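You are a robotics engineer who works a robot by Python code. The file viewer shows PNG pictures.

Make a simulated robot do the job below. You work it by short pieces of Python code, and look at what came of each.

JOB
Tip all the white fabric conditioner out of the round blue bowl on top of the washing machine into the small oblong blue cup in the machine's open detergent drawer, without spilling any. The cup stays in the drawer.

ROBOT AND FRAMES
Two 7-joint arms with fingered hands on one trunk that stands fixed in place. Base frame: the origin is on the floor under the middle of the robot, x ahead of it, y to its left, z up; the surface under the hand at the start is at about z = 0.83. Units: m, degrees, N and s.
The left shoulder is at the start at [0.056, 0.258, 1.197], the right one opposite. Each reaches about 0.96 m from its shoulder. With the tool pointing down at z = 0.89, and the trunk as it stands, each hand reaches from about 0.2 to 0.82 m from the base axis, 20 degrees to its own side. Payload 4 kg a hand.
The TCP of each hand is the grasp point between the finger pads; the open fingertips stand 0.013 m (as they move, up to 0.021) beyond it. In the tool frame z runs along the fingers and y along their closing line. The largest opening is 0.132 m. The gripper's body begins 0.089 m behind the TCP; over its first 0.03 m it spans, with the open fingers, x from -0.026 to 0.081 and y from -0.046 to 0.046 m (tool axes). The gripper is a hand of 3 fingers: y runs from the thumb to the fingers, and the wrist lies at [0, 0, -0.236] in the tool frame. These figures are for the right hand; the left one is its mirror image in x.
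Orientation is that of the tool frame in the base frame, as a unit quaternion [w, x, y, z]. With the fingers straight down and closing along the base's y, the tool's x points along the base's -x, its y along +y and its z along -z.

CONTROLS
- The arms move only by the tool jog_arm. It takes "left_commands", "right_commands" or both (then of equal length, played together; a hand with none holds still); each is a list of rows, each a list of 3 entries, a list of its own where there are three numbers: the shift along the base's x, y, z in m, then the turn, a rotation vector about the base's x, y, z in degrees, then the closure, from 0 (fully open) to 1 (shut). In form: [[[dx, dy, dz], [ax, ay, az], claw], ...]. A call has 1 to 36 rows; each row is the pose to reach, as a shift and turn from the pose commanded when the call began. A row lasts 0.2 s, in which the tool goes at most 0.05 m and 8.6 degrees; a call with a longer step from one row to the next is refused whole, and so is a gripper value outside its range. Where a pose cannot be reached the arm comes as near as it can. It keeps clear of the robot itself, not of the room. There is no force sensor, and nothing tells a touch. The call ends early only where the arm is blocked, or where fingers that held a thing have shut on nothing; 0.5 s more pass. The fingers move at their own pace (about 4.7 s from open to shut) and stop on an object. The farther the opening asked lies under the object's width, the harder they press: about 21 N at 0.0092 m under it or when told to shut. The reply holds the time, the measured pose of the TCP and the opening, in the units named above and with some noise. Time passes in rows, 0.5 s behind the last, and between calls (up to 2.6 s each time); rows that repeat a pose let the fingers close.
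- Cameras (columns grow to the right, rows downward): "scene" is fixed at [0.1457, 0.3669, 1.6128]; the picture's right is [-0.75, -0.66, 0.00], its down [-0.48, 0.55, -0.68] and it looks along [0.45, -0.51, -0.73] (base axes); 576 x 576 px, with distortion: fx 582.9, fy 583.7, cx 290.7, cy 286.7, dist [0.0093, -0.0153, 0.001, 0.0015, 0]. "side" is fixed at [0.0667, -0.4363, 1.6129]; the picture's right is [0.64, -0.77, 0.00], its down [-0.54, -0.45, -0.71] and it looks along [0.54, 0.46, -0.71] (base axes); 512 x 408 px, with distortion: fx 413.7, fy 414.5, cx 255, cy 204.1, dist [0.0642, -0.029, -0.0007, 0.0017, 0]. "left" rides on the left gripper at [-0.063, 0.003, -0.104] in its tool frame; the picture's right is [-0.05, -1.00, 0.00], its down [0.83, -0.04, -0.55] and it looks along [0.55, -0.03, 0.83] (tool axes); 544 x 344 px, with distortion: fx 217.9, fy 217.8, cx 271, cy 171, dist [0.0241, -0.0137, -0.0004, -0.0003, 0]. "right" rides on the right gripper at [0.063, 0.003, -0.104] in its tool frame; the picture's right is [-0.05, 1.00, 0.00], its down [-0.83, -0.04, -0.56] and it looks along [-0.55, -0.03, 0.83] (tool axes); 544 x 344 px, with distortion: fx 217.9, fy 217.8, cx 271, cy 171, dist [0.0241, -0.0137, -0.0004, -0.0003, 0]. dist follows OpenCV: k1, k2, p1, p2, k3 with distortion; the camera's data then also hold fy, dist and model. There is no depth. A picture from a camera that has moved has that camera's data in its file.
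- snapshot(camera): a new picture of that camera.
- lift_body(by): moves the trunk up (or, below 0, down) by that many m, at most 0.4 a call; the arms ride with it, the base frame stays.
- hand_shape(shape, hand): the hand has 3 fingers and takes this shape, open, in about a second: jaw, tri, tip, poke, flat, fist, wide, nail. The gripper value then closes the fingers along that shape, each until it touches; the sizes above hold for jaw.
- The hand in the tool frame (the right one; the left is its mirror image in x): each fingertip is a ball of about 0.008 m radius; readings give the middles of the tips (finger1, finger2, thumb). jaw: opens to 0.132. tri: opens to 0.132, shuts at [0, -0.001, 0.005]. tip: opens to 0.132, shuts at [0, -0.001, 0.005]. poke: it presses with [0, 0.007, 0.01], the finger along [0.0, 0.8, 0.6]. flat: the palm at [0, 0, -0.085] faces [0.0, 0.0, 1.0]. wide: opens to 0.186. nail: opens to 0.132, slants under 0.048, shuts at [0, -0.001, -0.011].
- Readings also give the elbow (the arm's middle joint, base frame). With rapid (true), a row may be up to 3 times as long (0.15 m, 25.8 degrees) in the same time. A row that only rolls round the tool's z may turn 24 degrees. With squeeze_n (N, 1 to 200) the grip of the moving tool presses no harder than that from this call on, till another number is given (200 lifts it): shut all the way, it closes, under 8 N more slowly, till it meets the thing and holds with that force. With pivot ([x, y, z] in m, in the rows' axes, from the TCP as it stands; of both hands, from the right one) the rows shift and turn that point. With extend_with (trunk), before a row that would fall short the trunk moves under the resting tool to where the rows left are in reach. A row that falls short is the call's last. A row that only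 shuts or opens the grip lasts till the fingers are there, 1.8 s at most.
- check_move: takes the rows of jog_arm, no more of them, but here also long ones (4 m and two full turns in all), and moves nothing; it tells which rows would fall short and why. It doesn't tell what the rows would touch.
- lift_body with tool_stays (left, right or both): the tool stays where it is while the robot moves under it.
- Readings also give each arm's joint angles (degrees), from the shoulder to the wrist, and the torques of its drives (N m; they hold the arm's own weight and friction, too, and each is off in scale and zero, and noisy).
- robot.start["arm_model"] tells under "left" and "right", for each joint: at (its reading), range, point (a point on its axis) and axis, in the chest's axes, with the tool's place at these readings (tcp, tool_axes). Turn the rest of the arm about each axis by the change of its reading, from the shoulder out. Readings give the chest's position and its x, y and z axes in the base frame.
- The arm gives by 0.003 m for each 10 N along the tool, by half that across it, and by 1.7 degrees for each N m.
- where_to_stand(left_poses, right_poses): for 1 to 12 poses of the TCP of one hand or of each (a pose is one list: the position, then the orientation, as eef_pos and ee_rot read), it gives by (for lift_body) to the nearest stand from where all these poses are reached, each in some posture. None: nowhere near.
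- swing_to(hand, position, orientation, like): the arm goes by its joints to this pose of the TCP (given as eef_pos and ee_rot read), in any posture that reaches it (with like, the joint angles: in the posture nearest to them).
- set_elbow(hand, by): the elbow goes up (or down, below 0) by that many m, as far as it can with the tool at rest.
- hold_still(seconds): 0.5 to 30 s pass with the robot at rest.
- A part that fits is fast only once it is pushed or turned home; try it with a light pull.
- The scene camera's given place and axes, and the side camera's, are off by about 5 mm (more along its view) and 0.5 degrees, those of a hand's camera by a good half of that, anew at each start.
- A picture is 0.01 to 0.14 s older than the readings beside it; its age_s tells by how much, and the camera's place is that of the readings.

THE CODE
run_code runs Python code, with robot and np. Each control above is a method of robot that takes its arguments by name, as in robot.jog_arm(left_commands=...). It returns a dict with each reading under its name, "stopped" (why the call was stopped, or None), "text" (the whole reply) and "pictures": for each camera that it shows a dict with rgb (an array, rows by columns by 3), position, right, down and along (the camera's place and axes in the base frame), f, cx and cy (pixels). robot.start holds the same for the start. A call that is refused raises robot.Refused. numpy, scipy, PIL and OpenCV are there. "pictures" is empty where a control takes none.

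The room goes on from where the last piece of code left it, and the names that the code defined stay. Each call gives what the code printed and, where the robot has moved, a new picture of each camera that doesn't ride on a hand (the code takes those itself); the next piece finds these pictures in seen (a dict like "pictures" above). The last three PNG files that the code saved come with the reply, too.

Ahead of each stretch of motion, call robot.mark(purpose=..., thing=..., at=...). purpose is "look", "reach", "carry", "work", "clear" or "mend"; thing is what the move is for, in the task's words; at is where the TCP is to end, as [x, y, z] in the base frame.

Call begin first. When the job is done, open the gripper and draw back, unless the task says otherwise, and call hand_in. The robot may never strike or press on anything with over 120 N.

Request:
begin()

```text
The code runs in /workdir/runs/start0.
clock: 0.0
left_eef_pos: [0.5392, 0.1683, 1.146]
left_ee_rot: [0.0, -0.001, 1.0, 0.001]
left_finger_gap: 0.132
left_shape: jaw
left_fingertips: [[-0.0118, 0.0739, 0.0047], [0.0118, 0.0744, 0.0051], [0.0005, -0.0746, 0.0038]]
left_joint angles: [101.1, 38.2, -66.6, 86.7, -89.0, 115.3, -40.8]
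left_joint torques: [17.82, 2.27, 10.08, 0.3, 0.99, 0.15, -0.28]
left_elbow: [0.3389, 0.4446, 1.226]
right_eef_pos: [0.5689, -0.3275, 1.1491]
right_ee_rot: [-0.001, 0.0, 1.0, 0.0]
right_finger_gap: 0.1321
right_shape: jaw
right_fingertips: [[0.0126, 0.0738, 0.0046], [-0.0124, 0.0744, 0.0048], [-0.0002, -0.0757, 0.0043]]
right_joint angles: [103.2, 53.4, -69.0, 80.6, -91.1, 115.3, 117.6]
right_joint torques: [18.9, 0.06, 10.68, 0.02, 0.95, 0.08, 0.13]
right_elbow: [0.2824, -0.5131, 1.227]
trunk travel left (down, up): [-0.23, 0.231]
chest position: [0.0216, -0.0008, 1.2022]
chest axes: [[0.9898, 0.0003, -0.1422], [-0.0002, 1.0, 0.0006], [0.1422, -0.0005, 0.9898]]
at 0 s; pictures: scene, side
```

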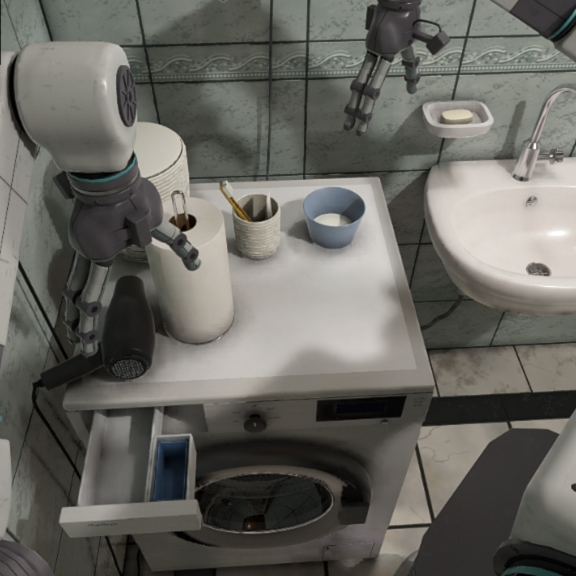

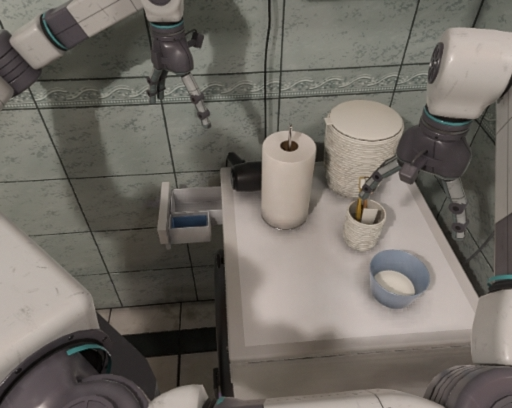

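```python
import cv2, json
from PIL import Image
S=robot.start
print(S.keys())
for k,v in S['pictures'].items():
    print(k,{a:(b if a!='rgb' else b.shape) for a,b in v.items()})
print(json.dumps(S['arm_model']))
def crop(p,box,sc,name):
    im=Image.fromarray(p['rgb']).crop(box)
    im=im.resize((im.width*sc,im.height*sc),Image.BICUBIC); im.save(name)
P0=S['pictures']
crop(P0['scene'],(0,0,576,576),2,'a.png')
crop(P0['side'],(0,0,512,408),2,'b.png')
```

```text
dict_keys(['stopped', 'text', 'clock', 'left_eef_pos', 'left_ee_rot', 'left_finger_gap', 'left_shape', 'left_fingertips', 'left_joint angles', 'left_joint torques', 'left_elbow', 'right_eef_pos', 'right_ee_rot', 'right_finger_gap', 'right_shape', 'right_fingertips', 'right_joint angles', 'right_joint torques', 'right_elbow', 'trunk travel left (down, up)', 'chest position', 'chest axes', 'pictures', 'arm_model'])
scene {'position': array([0.1457, 0.3669, 1.6128]), 'right': array([-0.7514, -0.6598,  0.    ]), 'down': array([-0.4819,  0.5488, -0.683 ]), 'along': array([ 0.4507, -0.5132, -0.7304]), 'f': 582.9, 'cx': 290.7, 'cy': 286.7, 'fy': 583.7, 'dist': array([ 0.0093, -0.0153,  0.001 ,  0.0015,  0.    ]), 'model': 'radial', 'age_s': 0.096, 'rgb': (576, 576, 3)}
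right {'position': array([ 0.5073, -0.323 ,  1.2536]), 'right': array([5.250e-02, 9.986e-01, 1.000e-04]), 'down': array([ 0.832 , -0.0438,  0.5531]), 'along': array([ 0.5524, -0.0289, -0.8331]), 'f': 217.9, 'cx': 271.0, 'cy': 171.0, 'fy': 217.8, 'dist': array([ 0.0241, -0.0137, -0.0004, -0.0003,  0.    ]), 'model': 'radial', 'age_s': 0.096, 'rgb': (344, 544, 3)}
left {'position': array([0.6027, 0.171 , 1.2517]), 'right': array([ 5.310e-02, -9.986e-01, -4.000e-04]), 'down': array([-0.8304, -0.0444,  0.5555]), 'along': array([-0.5547, -0.0292, -0.8316]), 'f': 217.9, 'cx': 271.0, 'cy': 171.0, 'fy': 217.8, 'dist': array([ 0.0241, -0.0137, -0.0004, -0.0003,  0.    ]), 'model': 'radial', 'age_s': 0.092, 'rgb': (344, 544, 3)}
side {'position': array([ 0.0667, -0.4363,  1.6129]), 'right': array([ 0.6433, -0.7656,  0.    ]), 'down': array([-0.5406, -0.4543, -0.7081]), 'along': array([ 0.5421,  0.4555, -0.7061]), 'f': 413.7, 'cx': 255.0, 'cy': 204.1, 'fy': 414.5, 'dist': array([ 0.0642, -0.029 , -0.0007,  0.0017,  0.    ]), 'model': 'radial', 'age_s': 0.072, 'rgb': (408, 512, 3)}
{"left": {"at": [101.07, 38.22, -66.62, 86.69, -89.0, 115.29, -40.77], "range": [[-66.0, 170.0], [-23.0, 147.0], [-147.0, 147.0], [2.0, 144.0], [-164.0, 164.0], [-115.0, 115.0], [-172.0, 172.0]], "point": [[0.0345, 0.1853, 0.0002], [0.0345, 0.2589, 0.0002], [0.113, 0.3219, 0.0159], [0.3112, 0.4463, 0.0683], [0.3969, 0.3856, 0.1329], [0.4804, 0.1698, 0.2547], [0.4884, 0.1697, 0.2003]], "axis": [[-0.0001, -1.0, 0.0006], [-0.1964, 0.0006, 0.9805], [-0.7704, -0.6187, -0.1539], [0.421, -0.3123, -0.8516], [-0.5225, 0.6839, -0.5092], [0.7487, 0.6537, 0.1098], [-0.1457, 0.0006, 0.9893]], "slides": [false, false, false, false, false, false, false], "tcp": [0.5148, 0.1696, 0.0208], "tool_axes": [[-0.9893, -0.0009,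 -0.1457], [-0.0008, 1.0, -0.0008], [0.1457, -0.0006, -0.9893]]}, "right": {"at": [103.22, 53.36, -68.98, 80.61, -91.07, 115.3, 117.57], "range": [[-66.0, 170.0], [-23.0, 147.0], [-147.0, 147.0], [2.0, 144.0], [-164.0, 164.0], [-115.0, 115.0], [-172.0, 172.0]], "point": [[0.0345, -0.184, 0.0005], [0.0344, -0.2575, 0.0005], [0.0936, -0.3392, 0.0147], [0.2519, -0.5124, 0.0644], [0.3537, -0.4903, 0.1302], [0.5089, -0.3265, 0.2622], [0.5169, -0.3265, 0.2078]], "axis": [[-0.0001, -1.0, 0.0006], [0.2331, -0.0006, -0.9725], [0.5803, -0.8024, 0.1395], [-0.4974, -0.2135, 0.8408], [0.7309, 0.419, 0.5388], [-0.458, 0.8863, -0.068], [0.1452, -0.0008, -0.9894]], "slides": [false, false, false, false, false, false, false], "tcp": [0.5432, -0.3267, 0.0284], "tool_axes": [[-0.9894, -0.0003, -0.1452], [-0.0002, 1.0, -0.0009], [0.1452, -0.0008, -0.9894]]}}
at 0 s; pictures: a.png, b.png
```

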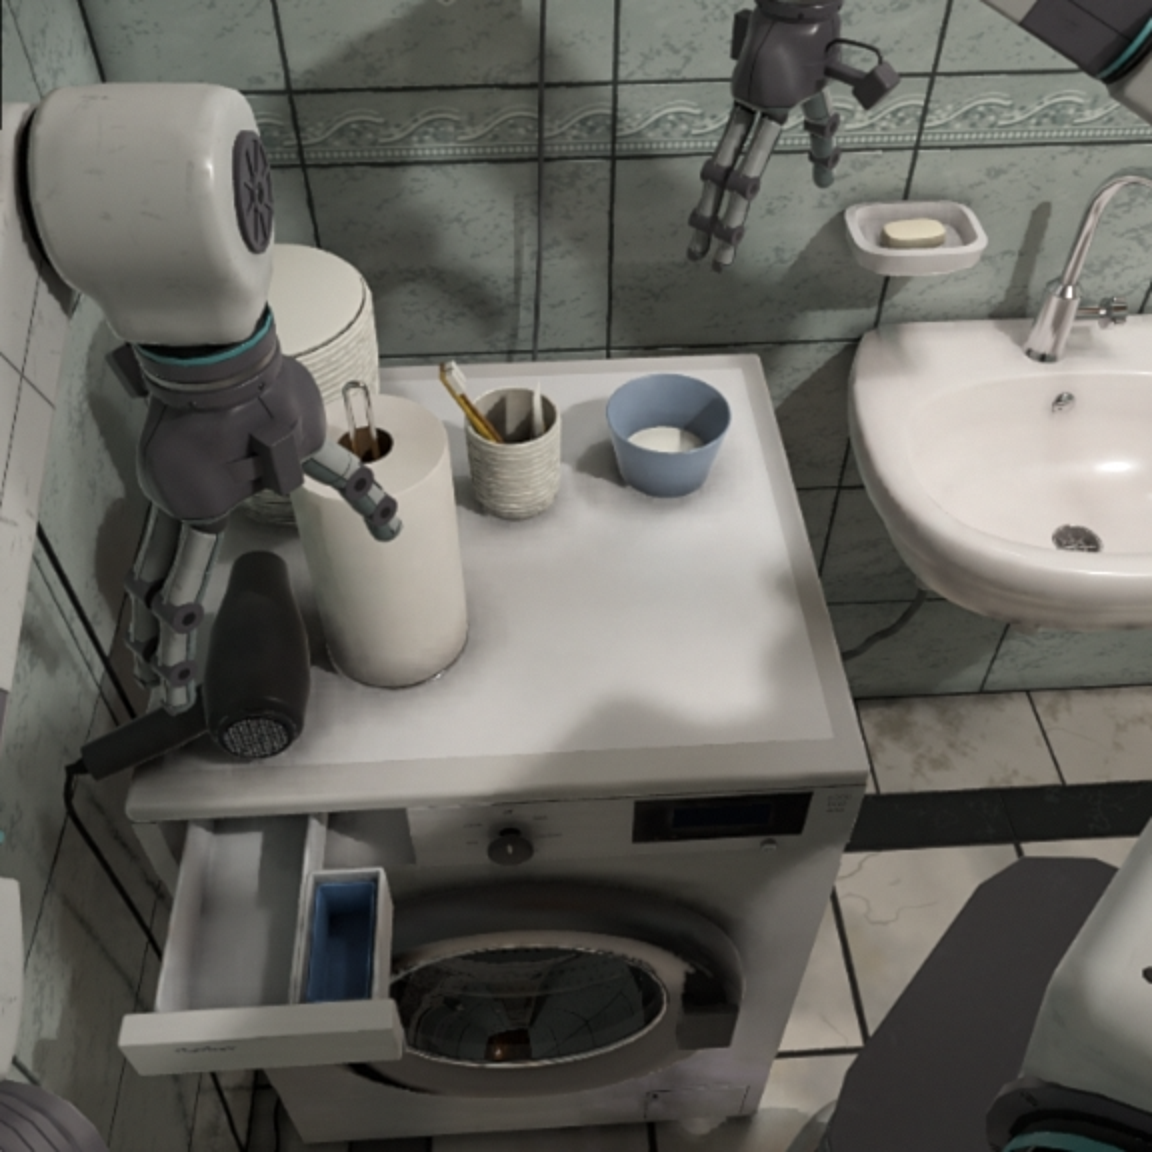

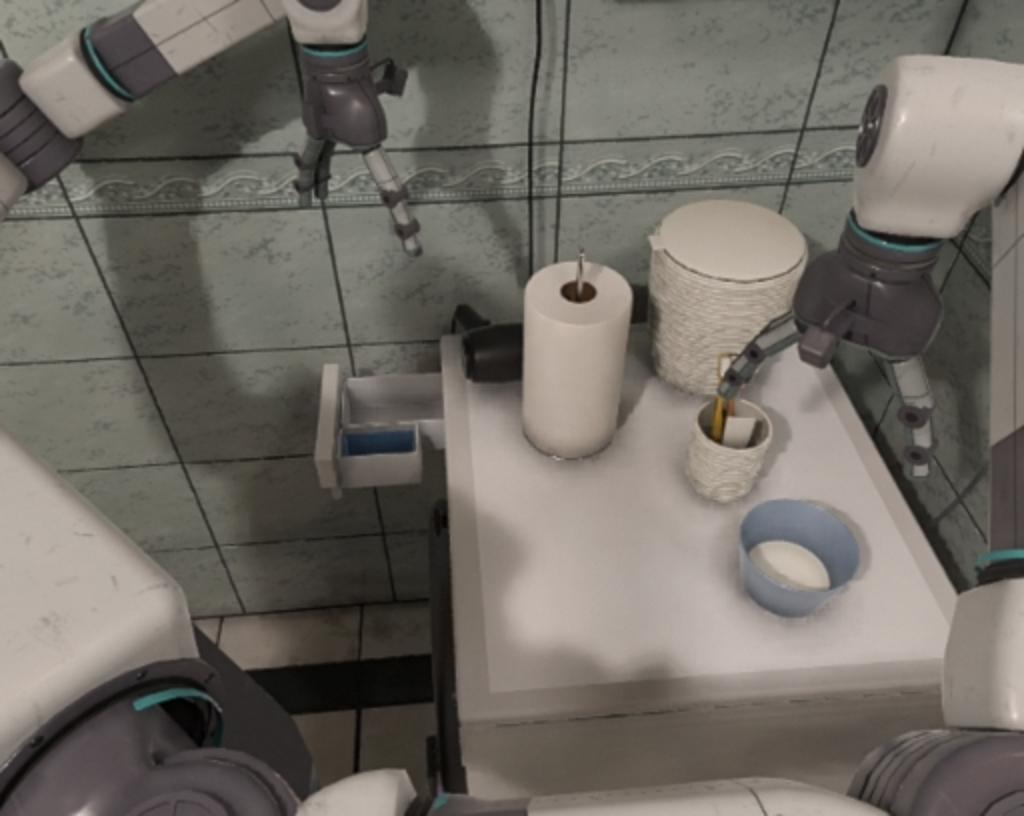

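```python
crop(P0['left'],(0,0,544,344),2,'a.png')
crop(P0['right'],(0,0,544,344),2,'b.png')
```

```text
at 0 s; pictures: a.png, b.png
```

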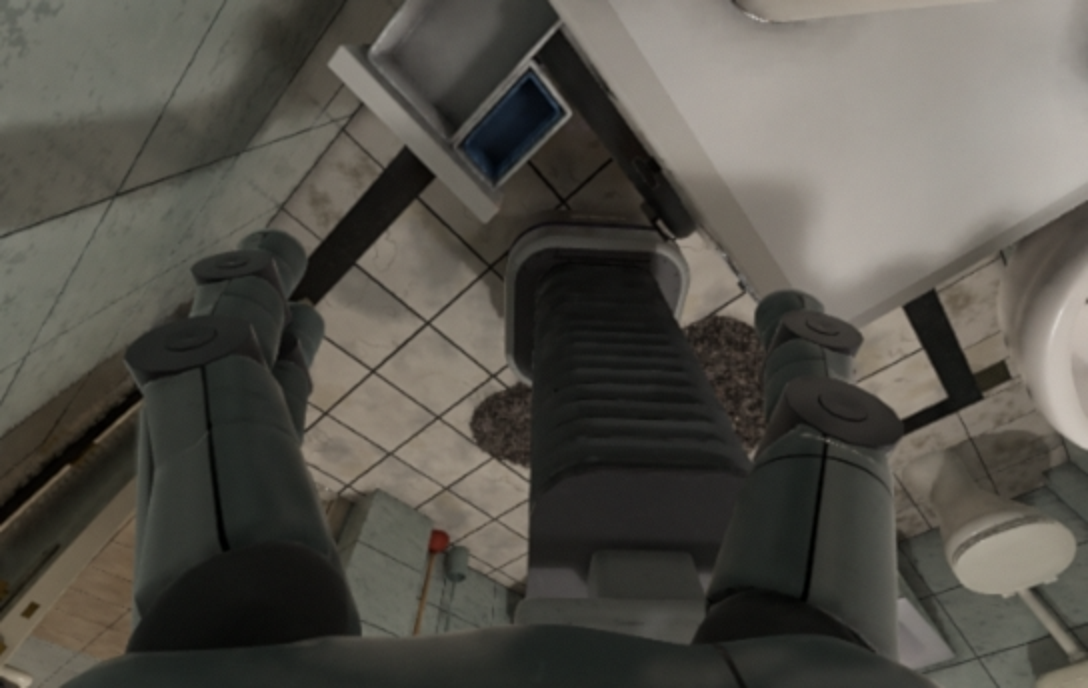

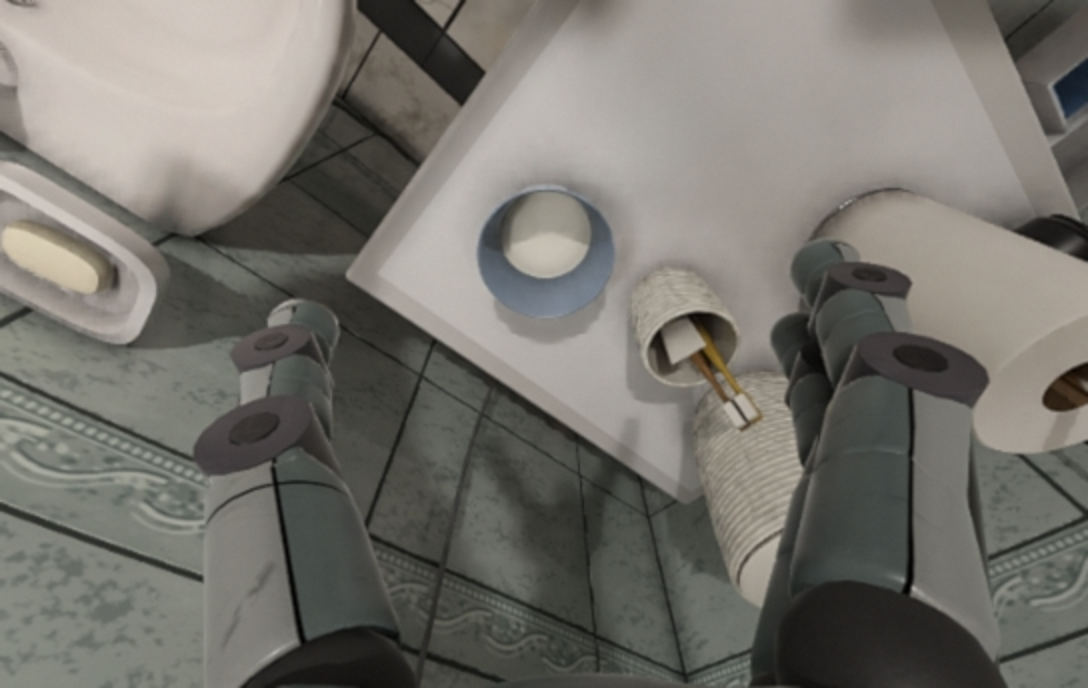

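```python
from scipy.spatial.transform import Rotation as R
from scipy.optimize import least_squares
def K(p): return np.array([[p['f'],0,p['cx']],[0,p.get('fy',p['f']),p['cy']],[0,0,1.]])
def RC(p): return np.array([p['right'],p['down'],p['along']])
def proj(p,X):
    X=np.atleast_2d(np.array(X,float))
    Xc=(X-p['position'])@RC(p).T
    uv,_=cv2.projectPoints(Xc,np.zeros(3),np.zeros(3),K(p),np.array(p['dist'],float))
    return uv.reshape(-1,2)
def ray(p,uv):
    n=cv2.undistortPoints(np.array(uv,float).reshape(-1,1,2),K(p),np.array(p['dist'],float)).reshape(-1,2)
    d=np.c_[n,np.ones(len(n))]@RC(p)
    return d/np.linalg.norm(d,axis=1)[:,None]
def onz(p,uv,z):
    d=ray(p,uv); t=(z-p['position'][2])/d[:,2]
    return p['position']+d*t[:,None]
def tri(obs):
    A=np.zeros((3,3));b=np.zeros(3)
    for p,uv in obs:
        d=ray(p,uv)[0];M=np.eye(3)-np.outer(d,d);A+=M;b+=M@p['position']
    X=np.linalg.solve(A,b)
    return X,[np.round(proj(p,X)[0]-np.array(uv),1) for p,uv in obs]
from PIL import ImageDraw
def zoom(p,box,sc,name=None,pts=None,grid=10,gain=1):
    a=np.clip(p['rgb'].astype(float)*gain,0,255).astype(np.uint8)
    im=Image.fromarray(a).crop(box)
    im=im.resize((im.width*sc,im.height*sc),Image.BICUBIC)
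    d=ImageDraw.Draw(im)
    if grid:
        for x in range((box[0]//grid+1)*grid,box[2],grid):
            X=(x-box[0]+.5)*sc; d.line([(X,0),(X,8)],fill=(255,255,0)); d.text((X+2,8),str(x),fill=(255,255,0))
        for y in range((box[1]//grid+1)*grid,box[3],grid):
            Y=(y-box[1]+.5)*sc; d.line([(0,Y),(8,Y)],fill=(255,255,0)); d.text((10,Y-5),str(y),fill=(255,255,0))
        for x in range((box[0]//grid+1)*grid,box[2],grid):
            for y in range((box[1]//grid+1)*grid,box[3],grid):
                X=(x-box[0]+.5)*sc;Y=(y-box[1]+.5)*sc; d.ellipse([X-1,Y-1,X+1,Y+1],fill=(255,255,0))
    if pts is not None:
        for u,v in pts:
            X=(u-box[0]+.5)*sc;Y=(v-box[1]+.5)*sc; d.ellipse([X-1.5,Y-1.5,X+1.5,Y+1.5],fill=(255,0,0))
    if name: im.save(name)
    return im
zoom(P0['scene'],(290,175,380,260),10,'a.png')
zoom(P0['side'],(355,235,445,320),10,'b.png')
zoom(P0['right'],(225,80,320,175),10,'c.png')
```

```text
at 0 s; pictures: a.png, b.png, c.png
```

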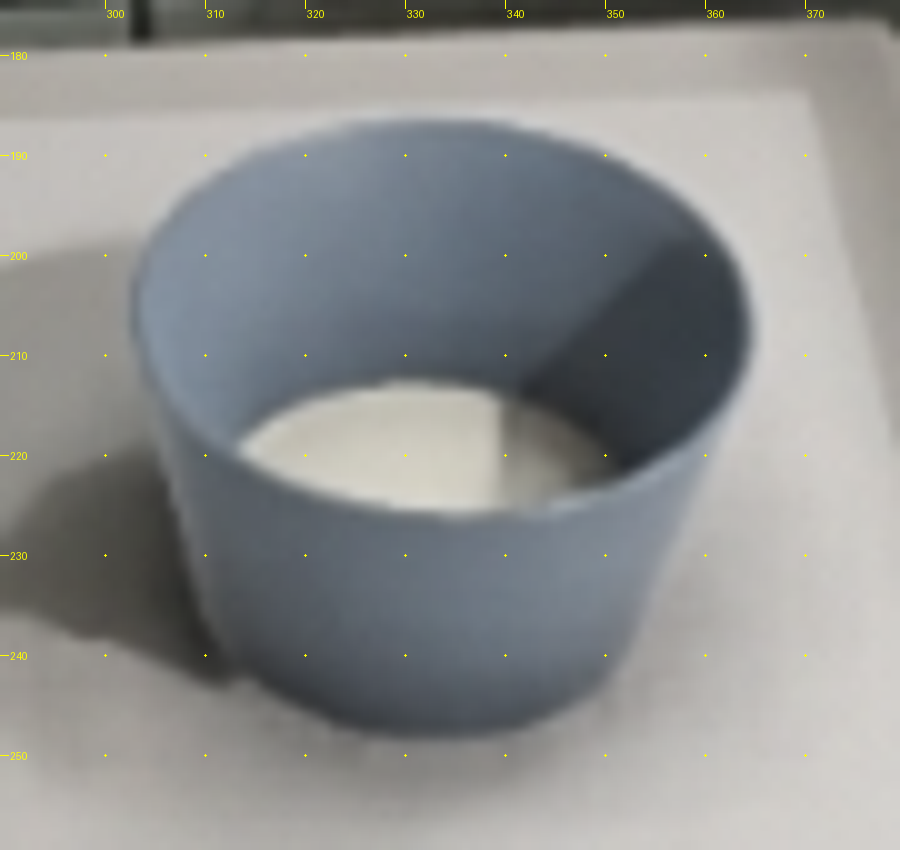

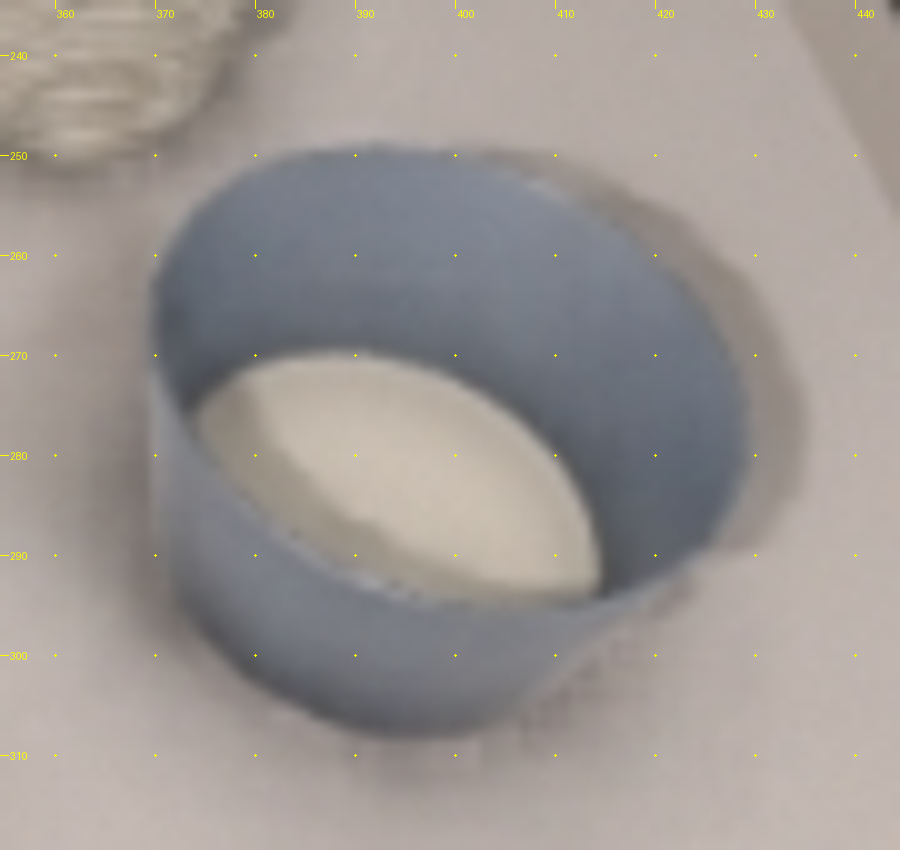

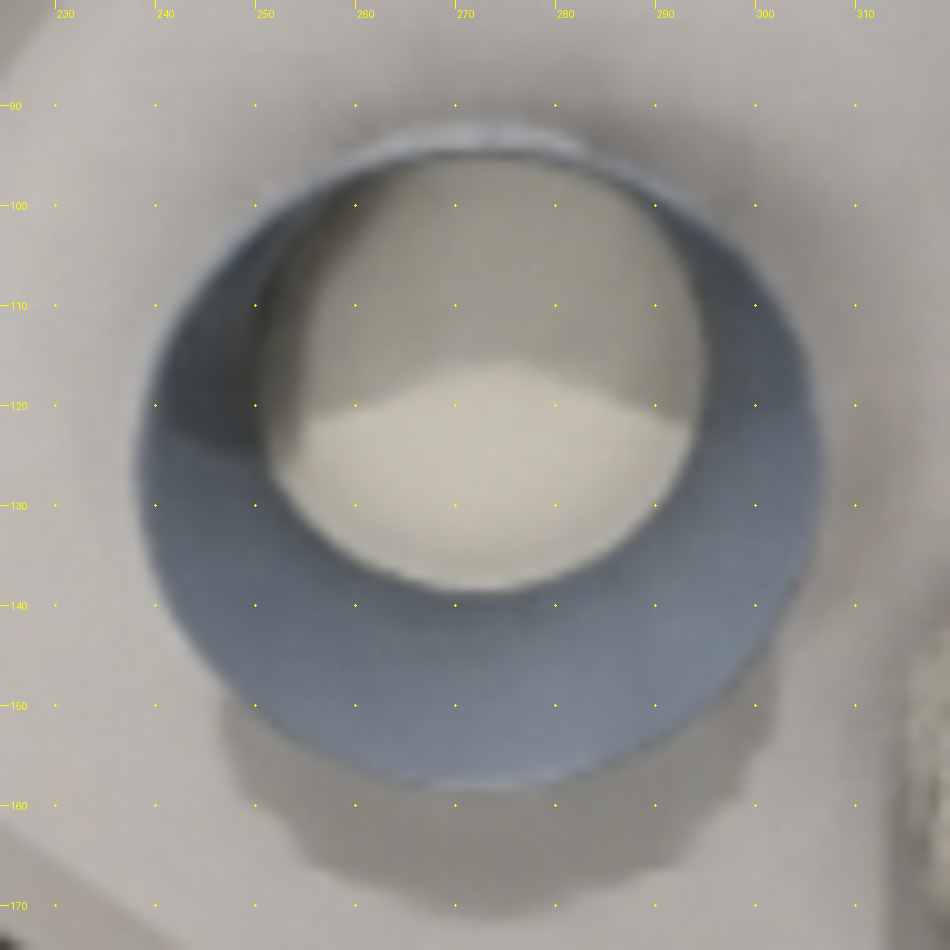

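```python
zoom(P0['scene'],(125,415,220,535),8,'a.png',gain=1.5)
zoom(P0['side'],(150,175,235,255),11,'b.png',gain=1.4)
zoom(P0['left'],(210,15,305,115),10,'c.png',gain=1.6)
```

```text
at 0 s; pictures: a.png, b.png, c.png
```

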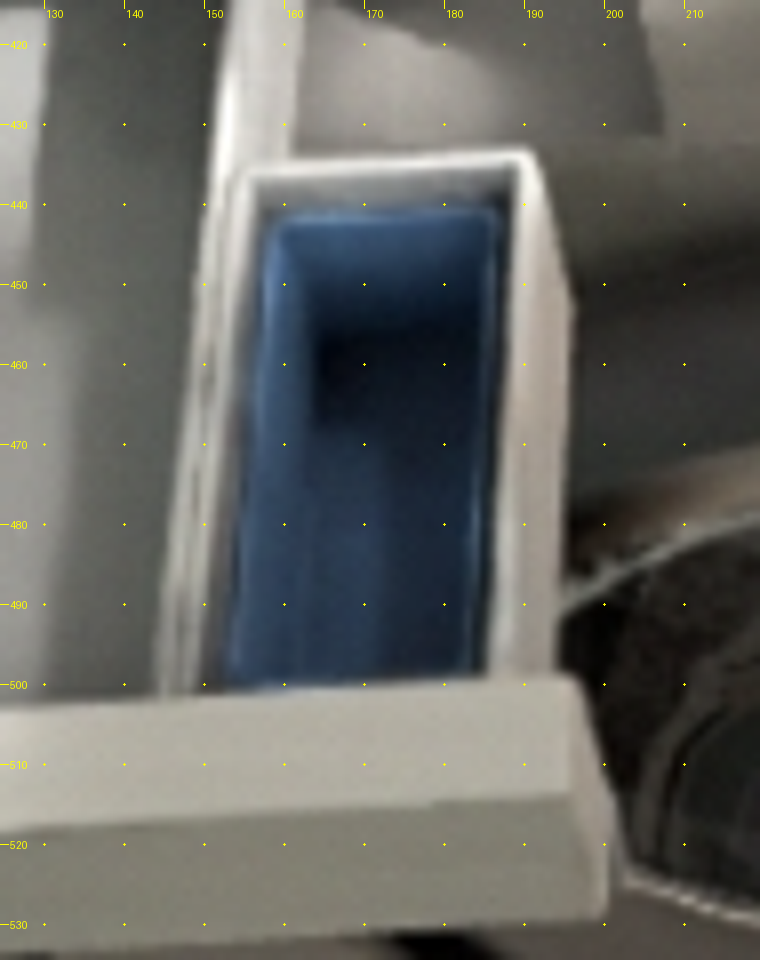

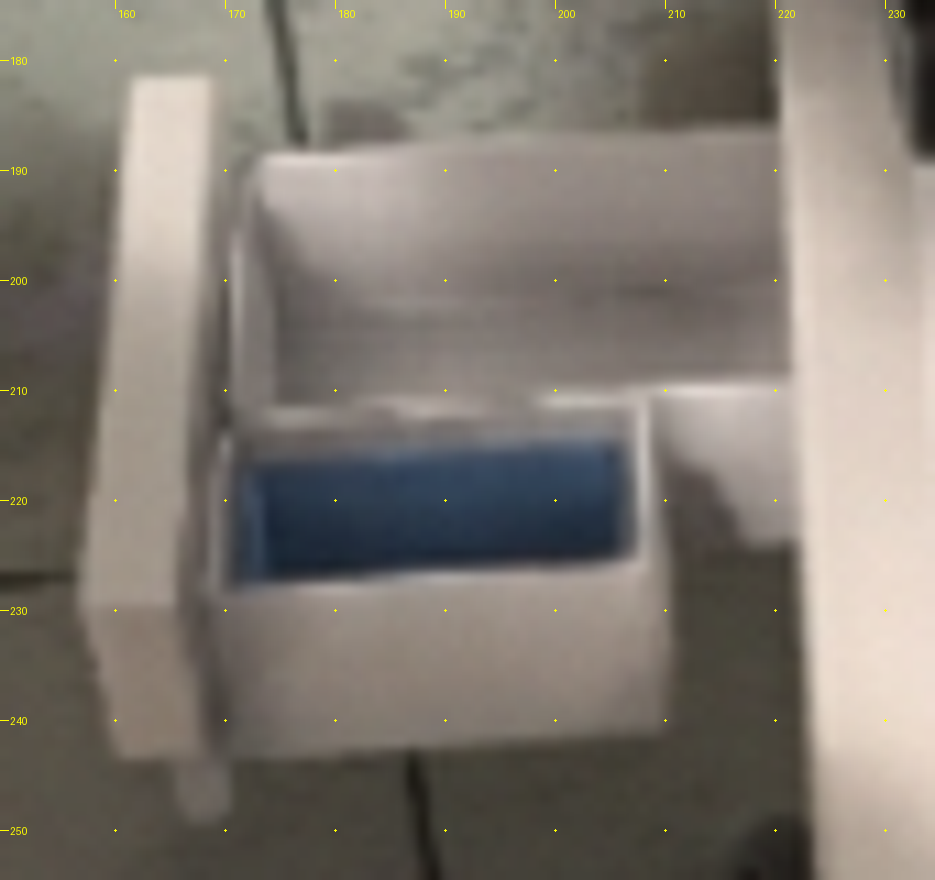

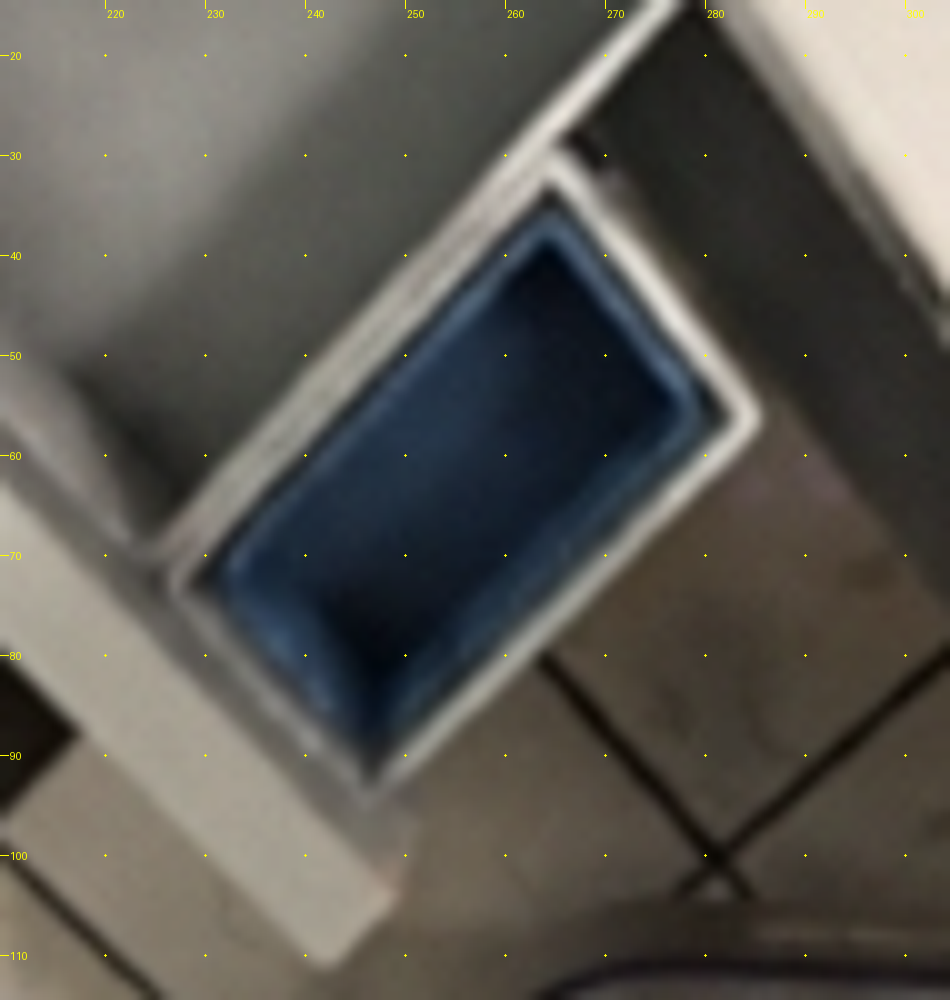

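```python
np.set_printoptions(precision=4,suppress=True,linewidth=160)
sc,sd,lf,rt=P0['scene'],P0['side'],P0['left'],P0['right']
pts={'compBR':[(sc,(190.3,434.3)),(sd,(208.5,225.5)),(lf,(284.5,56))],
'compBL':[(sc,(154.5,435.7)),(sd,(208,211)),(lf,(264.5,30.5))],
'compFL':[(sd,(170,213)),(lf,(226.5,72.5))],
'compFR':[(sd,(169,229)),(lf,(246.5,94))],
'panRB':[(sc,(196.5,499)),(sd,(165.5,229.5)),(lf,(249,104))],
'panRF':[(sc,(195.5,513.7)),(sd,(157,229.5)),(lf,(242,111.5))],
'panLF':[(sc,(60,523)),(sd,(161.5,181.5)),(lf,(164,32))],
'cupBL':[(sc,(158.5,441.5)),(sd,(206,214.5)),(lf,(264.3,35.7))],
'cupBR':[(sc,(186.5,441)),(lf,(279,55.5))],
'cupFL':[(sd,(172,216.5)),(lf,(231.5,72))],
'topFR':[(sc,(416.5,368.5)),(sd,(245,346))],
'topBR':[(sc,(370.5,183.7)),(rt,(189,137))],
'rollTop':[(sc,(182.5,221.5)),(sd,(289,145.5))],
'hookTop':[(sc,(178,191)),(sd,(290.5,124))],
'brush':[(sc,(225,182)),(sd,(363,177)),(rt,(373,211))],
}
T={}
for k,v in pts.items():
    T[k],e=tri(v);print(k,T[k],e)
rim={'sc':[(302.6,205),(305,198),(310,192.8),(320,188),(331,186.2),(340,186.8),(350,189.7),(360,196.3),(364.8,207),(360,217),(350,223.3),(336,226),(325,224.8),(315,221),(306,213.5)],
'sd':[(369.5,265),(372,258),(380,251.3),(391,249),(400,250),(410,253.5),(420,260.5),(427,269.5),(429.3,278),(426,287.5),(420,292.5),(408,295.5),(400,294.7),(390,292),(380,285.3),(373,276.5)],
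'rt':[(238,126),(240.3,113),(250,100.7),(260,95.7),(272,94),(285,95.7),(296,102),(304,112.5),(307,126),(304.5,138),(298,148),(288,155),(273,158.7),(260,156.5),(250,151),(241.5,140)]}
cams={'sc':sc,'sd':sd,'rt':rt}
def fitcirc(obs,x0,cams):
    def f(x):
        r=[]
        for k,uv in obs.items():
            X=onz(cams[k],uv,x[2]); r+=list(np.linalg.norm(X[:,:2]-x[:2],axis=1)-x[3])
        return np.array(r)
    s=least_squares(f,x0);return s.x,np.std(s.fun)
print(fitcirc(rim,[.65,-.33,.9,.06],cams))
for z in (.89,.9,.91):
  for k in rim:
    X=onz(cams[k],rim[k],z)
    s=least_squares(lambda x:np.linalg.norm(X[:,:2]-x[:2],axis=1)-x[2],[.65,-.33,.06]);print(z,k,s.x,np.std(s.fun))
```

```text
compBR [0.5562 0.1368 0.7962] [array([-1.1,  4.2]), array([ 0. , -1.4]), array([ 3.7, -0.1])]
compBL [0.5938 0.1752 0.7982] [array([-0.6,  4.5]), array([ 0.1, -1.7]), array([ 3.9, -0.2])]
compFL [0.5213 0.253  0.7893] [array([-0.4, -0.1]), array([ 0.4, -0.4])]
compFR [0.482  0.2145 0.7849] [array([-0.6, -0.1]), array([ 0.6, -0.5])]
panRB [0.4678 0.2022 0.8101] [array([-1.1,  4.6]), array([ 0.5, -1.6]), array([3.1, 0.3])]
panRF [0.4526 0.217  0.8125] [array([-0.8,  4.4]), array([ 0.5, -1.6]), array([2.8, 0.2])]
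panLF [0.5808 0.3458 0.816 ] [array([-0.5,  3.1]), array([ 0.7, -1.3]), array([2.3, 0.9])]
cupBL [0.5858 0.1756 0.7905] [array([-0.6,  4.5]), array([ 0.2, -1.7]), array([ 3.7, -0.1])]
cupBR [0.5547 0.1492 0.8025] [array([-3.3,  1.6]), array([2.6, 1.4])]
cupFL [0.5208 0.245  0.7809] [array([-0.1, -0. ]), array([ 0.1, -0.1])]
topFR [ 0.3503 -0.1748  0.8381] [array([1.3, 1.4]), array([ 1.1, -1.2])]
topBR [ 0.6765 -0.4902  0.8662] [array([-0.4, -0.1]), array([-0.2, -0.4])]
rollTop [ 0.6881 -0.0153  1.0567] [array([1.3, 2.3]), array([ 0.9, -1.5])]
hookTop [ 0.6868 -0.0155  1.113 ] [array([1.1, 2.1]), array([ 0.7, -1.3])]
brush [ 0.7645 -0.171   0.999 ] [array([1.8, 3.4]), array([ 1.7, -1.1]), array([1.4, 1.6])]
(array([ 0.6477, -0.3324,  0.916 ,  0.0577]), np.float64(0.00388498694414667))
0.89 sc [ 0.6719 -0.3596  0.0604] 0.0003797083030210239
0.89 sd [ 0.6638 -0.3312  0.0595] 0.000497952257752943
0.89 rt [ 0.6591 -0.3284  0.061 ] 0.00039720889900380073
0.9 sc [ 0.6647 -0.3496  0.0596] 0.0003744550060782388
0.9 sd [ 0.6556 -0.3327  0.0587] 0.0004910639985505283
0.9 rt [ 0.6549 -0.3283  0.0593] 0.00038628456184747987
0.91 sc [ 0.6574 -0.3395  0.0588] 0.0003692017091356537
0.91 sd [ 0.6473 -0.3341  0.0578] 0.0004841757393479072
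0.91 rt [ 0.6507 -0.3281  0.0576] 0.0003753602246911513
at 0 s; pictures: none, as the robot has not moved
```

```python
def Rq(q): return R.from_quat([q[1],q[2],q[3],q[0]])
def qR(r):
    q=r.as_quat();return [float(q[3]),float(q[0]),float(q[1]),float(q[2])]
def tips(s,h): return np.array(s[h+'_eef_pos'])+Rq(s[h+'_ee_rot']).apply(np.array(s[h+'_fingertips']))
def avgsnap(c,n=4):
    ps=[robot.snapshot(camera=c) for i in range(n)]
    p=dict(ps[-1]['pictures'][c]); p['rgb']=np.mean([q['pictures'][c]['rgb'] for q in ps],0).astype(np.uint8)
    for k in ('position','right','down','along'): p[k]=np.mean([q['pictures'][c][k] for q in ps],0)
    return p,ps
A0={}
allr=[]
for c in ('scene','side','left','right'):
    A0[c],ps=avgsnap(c,3); allr+=ps
print(allr[-1]['text'])
TL=np.mean([tips(s,'left') for s in allr if 'left_eef_pos' in s]+[tips(S,'left')],0);TR=np.mean([tips(s,'right') for s in allr if 'left_eef_pos' in s]+[tips(S,'right')],0)
print(TL,TR)
for c in A0: print(c,proj(A0[c],TL),proj(A0[c],TR),A0[c]['position'])
def mont(ims,name):
    W=sum(i.width for i in ims);H=max(i.height for i in ims);o=Image.new('RGB',(W,H));x=0
    for i in ims:o.paste(i,(x,0));x+=i.width
    o.save(name)
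TT=np.r_[TL,TR]
mont([zoom(A0['scene'],(55,305,115,375),10,pts=proj(sc,TT),gain=1.5),zoom(A0['scene'],(165,225,225,295),10,pts=proj(sc,TT),gain=1.2)],'a.png')
mont([zoom(A0['scene'],(335,65,435,145),10,pts=proj(sc,TT),gain=1.5)],'b.png')
mont([zoom(A0['side'],(140,75,220,135),8,pts=proj(sd,TT),gain=1.5),zoom(A0['side'],(350,170,390,210),8,pts=proj(sd,TT),gain=1.2),zoom(A0['side'],(440,205,480,245),8,pts=proj(sd,TT),gain=1.5)],'c.png')
```

```text
taken
[[0.5509 0.2422 1.1414]
 [0.5273 0.2427 1.141 ]
 [0.5388 0.0937 1.1421]] [[ 0.5563 -0.2537  1.1445]
 [ 0.5813 -0.2531  1.1443]
 [ 0.5691 -0.4032  1.1448]]
scene [[ 71.6208 344.3628]
 [ 85.1181 357.3758]
 [189.2403 270.9524]] [[360.3984 135.7609]
 [346.4313 129.8676]
 [410.2987  93.4544]] [0.1457 0.3669 1.6128]
side [[159.2689  95.0841]
 [150.6818  99.5674]
 [204.0044 122.5969]] [[362.2604 194.2852]
 [369.5536 186.2889]
 [457.589  234.5584]] [ 0.0667 -0.4363  1.6129]
left [[133.9154 131.3478]
 [145.2052 167.6483]
 [396.6048 163.3924]] [[  -10.2037   171.4669]
 [ -785.805    227.4227]
 [-4361.4323   217.5808]] [0.6027 0.171  1.2517]
right [[-14321.5587   1469.1705]
 [-29975.3654   3929.4544]
 [ -2669.9353    547.1061]] [[406.8714 128.1775]
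 [395.279  167.6513]
 [138.2342 161.897 ]] [ 0.5073 -0.323   1.2536]
at 0 s; pictures: a.png, b.png, c.png
```

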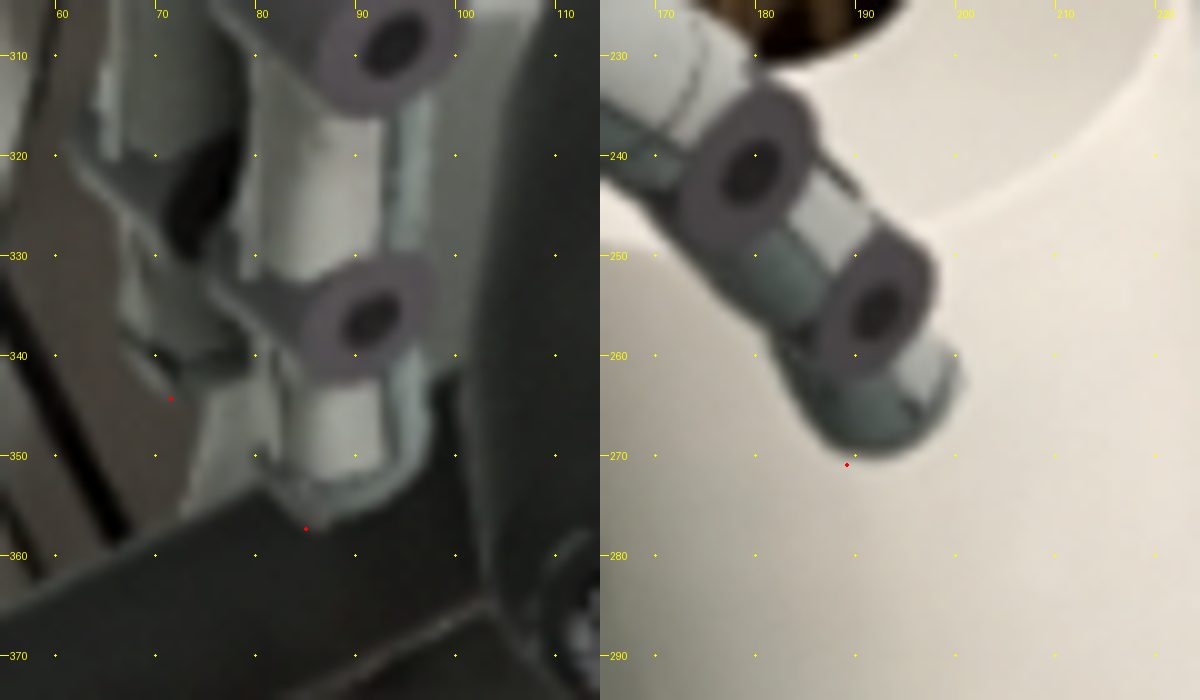

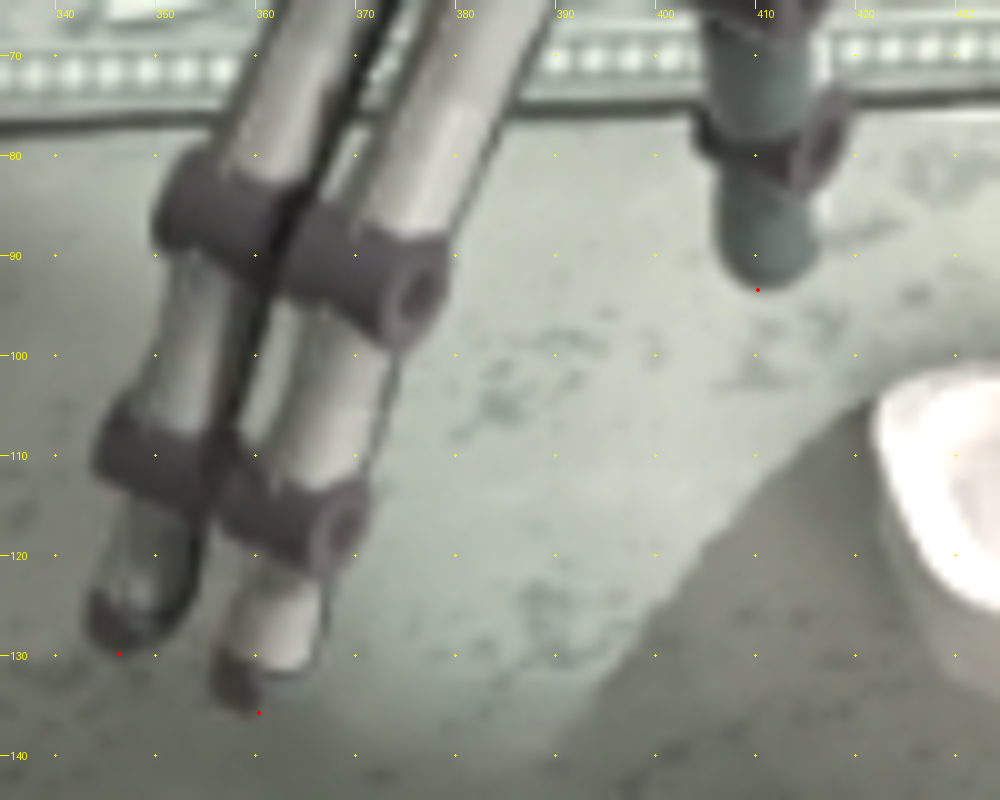

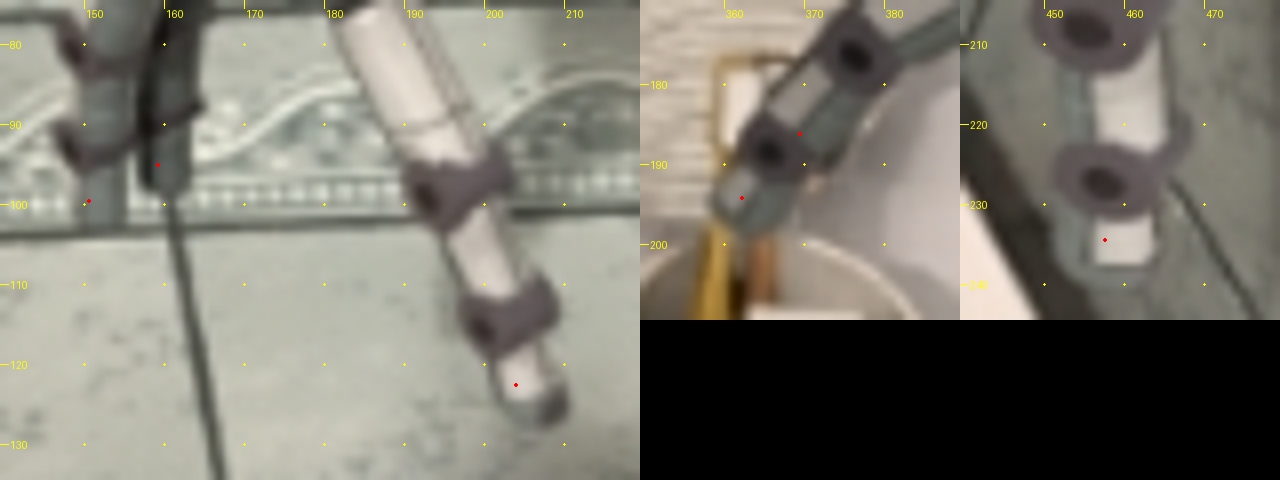

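```python
def adj(p,x):
    q=dict(p); r=R.from_rotvec(x[3:6])
    q['position']=p['position']+x[:3]
    for k in ('right','down','along'): q[k]=r.apply(p[k])
    return q
names=['sc','sd','lf','rt']; base={'sc':A0['scene'],'sd':A0['side'],'lf':A0['left'],'rt':A0['right']}
nm={id(sc):'sc',id(sd):'sd',id(lf):'lf',id(rt):'rt'}
obs={k:[(nm[id(p)],uv) for p,uv in v] for k,v in pts.items() if k not in('brush',)}
known=[('sc',TL[2],(192.3,262.5),1),('sc',TL[1],(89.5,348.5),1.5),('sc',TL[0],(74.5,335.5),2),('sc',TR[2],(411.2,88.3),1),('sc',TR[0],(361.3,129.5),1.5),('sc',TR[1],(348,124),1.5),
('sd',TL[2],(205.7,123),1),('sd',TL[1],(151.7,99.5),1),('sd',TL[0],(160,95),1),('sd',TR[0],(363.5,194.5),1),('sd',TR[2],(457,234.5),1)]
keys=list(obs)
def unpack(x):
    C={n:adj(base[n],x[6*i:6*i+6]) for i,n in enumerate(names)}
    return C,x[24:28],x[28:].reshape(-1,3)
def f(x):
    C,b,X=unpack(x); r=[]
    for i,n in enumerate(names):
        s=1 if i<2 else .55
        d=RC(base[n])@x[6*i:6*i+3]
        r+=list(d/(np.array([.004,.004,.007])*s))+list(x[6*i+3:6*i+6]/(np.radians(.4)*s))
    for k,Xk in zip(keys,X):
        for n,uv in obs[k]: r+=list((proj(C[n],Xk)[0]-uv)/.7)
    for n,Xk,uv,s in known: r+=list((proj(C[n],Xk)[0]-uv)/s)
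    for n,uv in rim.items():
        Y=onz(C[n],uv,b[2]); r+=list((np.linalg.norm(Y[:,:2]-b[:2],axis=1)-b[3])/.0015)
    return np.array(r)
x0=np.r_[np.zeros(24),.65,-.33,.9,.058,np.concatenate([T[k] for k in keys])]
s=least_squares(f,x0,x_scale=.01)
C,b,X=unpack(s.x);XA=s.x[:24].reshape(4,6)
print(np.sqrt(np.mean(s.fun**2)));print(np.c_[XA[:,:3],np.degrees(XA[:,3:])]);print('bowl',b)
for k,Xk in zip(keys,X):
    T[k]=Xk;print(k,Xk,[np.round(proj(C[n],Xk)[0]-uv,1) for n,uv in obs[k]])
for n,Xk,uv,_ in known: print(n,proj(C[n],Xk)[0]-uv)
```

```text
0.36580558518677514
[[-0.0046  0.0057  0.0023  0.3138  0.3059  0.1939]
 [-0.0029  0.0005  0.0009 -0.0336 -0.1123  0.0249]
 [ 0.0012 -0.0014  0.0029 -0.0854  0.0021  0.0503]
 [ 0.0003 -0.0025 -0.0005 -0.1533  0.0301 -0.1433]]
bowl [ 0.6542 -0.3322  0.9017  0.0588]
compBR [0.5559 0.1406 0.788 ] [array([-0.1, -0.1]), array([-0.3,  0.2]), array([ 0.2, -0. ])]
compBL [0.5943 0.1797 0.7898] [array([0.1, 0.2]), array([-0.2, -0.4]), array([ 0.3, -0.2])]
compFL [0.521  0.2523 0.7897] [array([0.2, 0. ]), array([-0.1,  0.1])]
compFR [0.4814 0.2137 0.7857] [array([-0., -0.]), array([ 0., -0.])]
panRB [0.4661 0.2067 0.8025] [array([-0.1,  0.1]), array([-0.1, -0.1]), array([ 0.3, -0. ])]
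panRF [0.4507 0.2218 0.8048] [array([ 0.2, -0. ]), array([-0.1, -0.1]), array([-0.1, -0.2])]
panLF [0.5819 0.3541 0.8038] [array([-0. , -0.2]), array([0.3, 0.5]), array([-0.4,  0.2])]
cupBL [0.5862 0.1801 0.7819] [array([0.2, 0.2]), array([-0.1, -0.3]), array([ 0.2, -0.2])]
cupBR [0.5552 0.1505 0.7808] [array([-0.2,  0.1]), array([0.3, 0.1])]
cupFL [0.5207 0.2442 0.7813] [array([0.6, 0.1]), array([-0.3,  0.3])]
topFR [ 0.349  -0.1709  0.8282] [array([-0.2, -0.2]), array([-0.2,  0.2])]
topBR [ 0.6893 -0.5076  0.8355] [array([-0.5, -0.2]), array([-0.2, -0.5])]
rollTop [ 0.6912 -0.0097  1.0496] [array([0.1, 0.1]), array([ 0.1, -0.2])]
hookTop [ 0.6896 -0.0101  1.1066] [array([-0. , -0.1]), array([-0. ,  0.1])]
sc [-0.5139  0.6135]
sc [-0.3955 -0.7688]
sc [ 1.2401 -0.5655]
sc [ 0.5349 -0.5225]
sc [0.546  0.2628]
sc [-0.0229 -0.1227]
sd [-0.6948 -0.1776]
sd [0.0581 0.2779]
sd [0.3171 0.3224]
sd [-0.5618 -0.0088]
sd [0.9768 0.2252]
at 0 s; pictures: none, as the robot has not moved
```

```python
d=(T['panLF']-T['panRF'])[:2]; print(np.degrees(np.arctan2(d[1],d[0])))
E={}
for n,uv in [('sc',(64,408)),('sc',(433,388)),('sc',(378,177)),('sd',(221,169)),('sd',(229,362)),('sc',(416.5,368.5)),('sc',(370.5,183.7))]:
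    E[n,uv]=onz(C[n],uv,.828)[0];print(n,uv,E[n,uv])
ang=np.radians(45)
V=np.array([np.cos(ang),np.sin(ang),0]);U=np.array([np.sin(ang),-np.cos(ang),0]);Z=np.array([0,0,1.])
cupc=(T['cupBR']+T['cupFL'])/2;print('cup',cupc)
def uvz(X): X=np.array(X); return np.stack([(X-cupc)@U,(X-cupc)@V,X[...,2]],-1)
def xyz(u,v,z): return np.r_[(cupc+u*U+v*V)[:2],z]
for k in T: print(k,uvz(T[k]))
for k in E: print(k,uvz(E[k]))
print('bowl',uvz(b[:3]))
baseo={'sc':[(314,242),(320,245.6),(327,247.8),(333,248.2),(340,247.6),(346,245.3),(350,242)],'sd':[(372.5,295.5),(378,301.5),(385,306),(395,308.3),(401,307.8),(405,305.8)]}
print('base',fitcirc(baseo,[.65,-.33,.83,.04],C))
for z in (.828,.832,.836):
  for n in baseo: print(z,n,np.linalg.norm(onz(C[n],baseo[n],z)[:,:2]-b[:2],axis=1))
liq={'sc':[(313.5,219.3),(320,214.5),(330,212.5),(339,213.7),(346,217)],'sd':[(374,275.5),(380,271),(389,269.4),(400,272),(409,279),(414.3,290)],'rt':[(251.5,126),(260,135.3),(272,138.7),(284,135.3),(292,127),(295.3,116),(293,106),(288,99.5),(250,112)]}
print('liq',fitcirc(liq,[.65,-.33,.84,.04],C))
# top-down rectified view at z=.83
def topview(p,z,name,ur=(-.2,.7),vr=(-.6,.3),res=.001):
    us=np.arange(ur[1],ur[0],-res);vs=np.arange(vr[1],vr[0],-res)
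    uu,vv=np.meshgrid(us,vs,indexing='ij')
    X=cupc+uu[...,None]*U+vv[...,None]*V;X[...,2]=z
    m=proj(p,X.reshape(-1,3)).reshape(*uu.shape,2).astype(np.float32)
    im=Image.fromarray(cv2.remap(p['rgb'],m[...,0],m[...,1],cv2.INTER_CUBIC));d=ImageDraw.Draw(im)
    st=100*res
    for u in np.arange(np.ceil(ur[0]/st)*st,ur[1],st):
        for v in np.arange(np.ceil(vr[0]/st)*st,vr[1],st):
            x=(vr[1]-v)/res;y=(ur[1]-u)/res;d.ellipse([x-2,y-2,x+2,y+2],fill=(255,0,0));d.text((x+2,y),'%.2f,%.2f'%(u,v),fill=(255,0,0))
    if name: im.save(name)
    return im
topview(C['sc'],.83,'a.png');topview(C['sd'],.83,'b.png')
```

```text
45.24867062705482
sc (64, 408) [0.7149 0.2507 0.828 ]
sc (433, 388) [ 0.3088 -0.1568  0.828 ]
sc (378, 177) [ 0.695  -0.5465  0.828 ]
sd (221, 169) [0.7163 0.2419 0.828 ]
sd (229, 362) [ 0.3053 -0.1684  0.828 ]
sc (416.5, 368.5) [ 0.3487 -0.1709  0.828 ]
sc (370.5, 183.7) [ 0.6932 -0.516   0.828 ]
cup [0.5379 0.1974 0.7811]
compBR [ 0.0529 -0.0275  0.788 ]
compBL [0.0524 0.0274 0.7898]
compFL [-0.0509  0.0269  0.7897]
compFR [-0.0515 -0.0284  0.7857]
panRB [-0.0573 -0.0442  0.8025]
panRF [-0.079  -0.0444  0.8048]
panLF [-0.0798  0.1419  0.8038]
cupBL [0.0463 0.0219 0.7819]
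cupBR [ 0.0453 -0.0209  0.7808]
cupFL [-0.0453  0.0209  0.7813]
topFR [ 0.1268 -0.394   0.8282]
topBR [ 0.6055 -0.3914  0.8355]
rollTop [ 0.2548 -0.0381  1.0496]
hookTop [ 0.2539 -0.0394  1.1066]
brush [ 0.4207 -0.1002  0.999 ]
('sc', (64, 408)) [0.0874 0.1629 0.828 ]
('sc', (433, 388)) [ 0.0884 -0.4125  0.828 ]
('sc', (378, 177)) [ 0.6371 -0.4149  0.828 ]
('sd', (221, 169)) [0.0947 0.1576 0.828 ]
('sd', (229, 362)) [ 0.0942 -0.4231  0.828 ]
('sc', (416.5, 368.5)) [ 0.1266 -0.3942  0.828 ]
('sc', (370.5, 183.7)) [ 0.6142 -0.3946  0.828 ]
bowl [ 0.4567 -0.2923  0.9017]
base (array([ 0.654 , -0.3318,  0.8318,  0.0448]), np.float64(0.0005439216166683361))
0.828 sc [0.043  0.0416 0.0412 0.0408 0.0416 0.0419 0.0418]
0.828 sd [0.0438 0.0428 0.043  0.0429 0.0432 0.0424]
0.832 sc [0.0456 0.0452 0.0454 0.045  0.0454 0.0449 0.0438]
0.832 sd [0.0458 0.0454 0.0458 0.0453 0.0451 0.0438]
0.836 sc [0.0485 0.049  0.0496 0.0492 0.0493 0.0482 0.0462]
0.836 sd [0.0479 0.0481 0.0487 0.0479 0.0472 0.0453]
liq (array([ 0.6545, -0.332 ,  0.8462,  0.0442]), np.float64(0.0006666275974438978))
at 0 s; pictures: a.png, b.png
```

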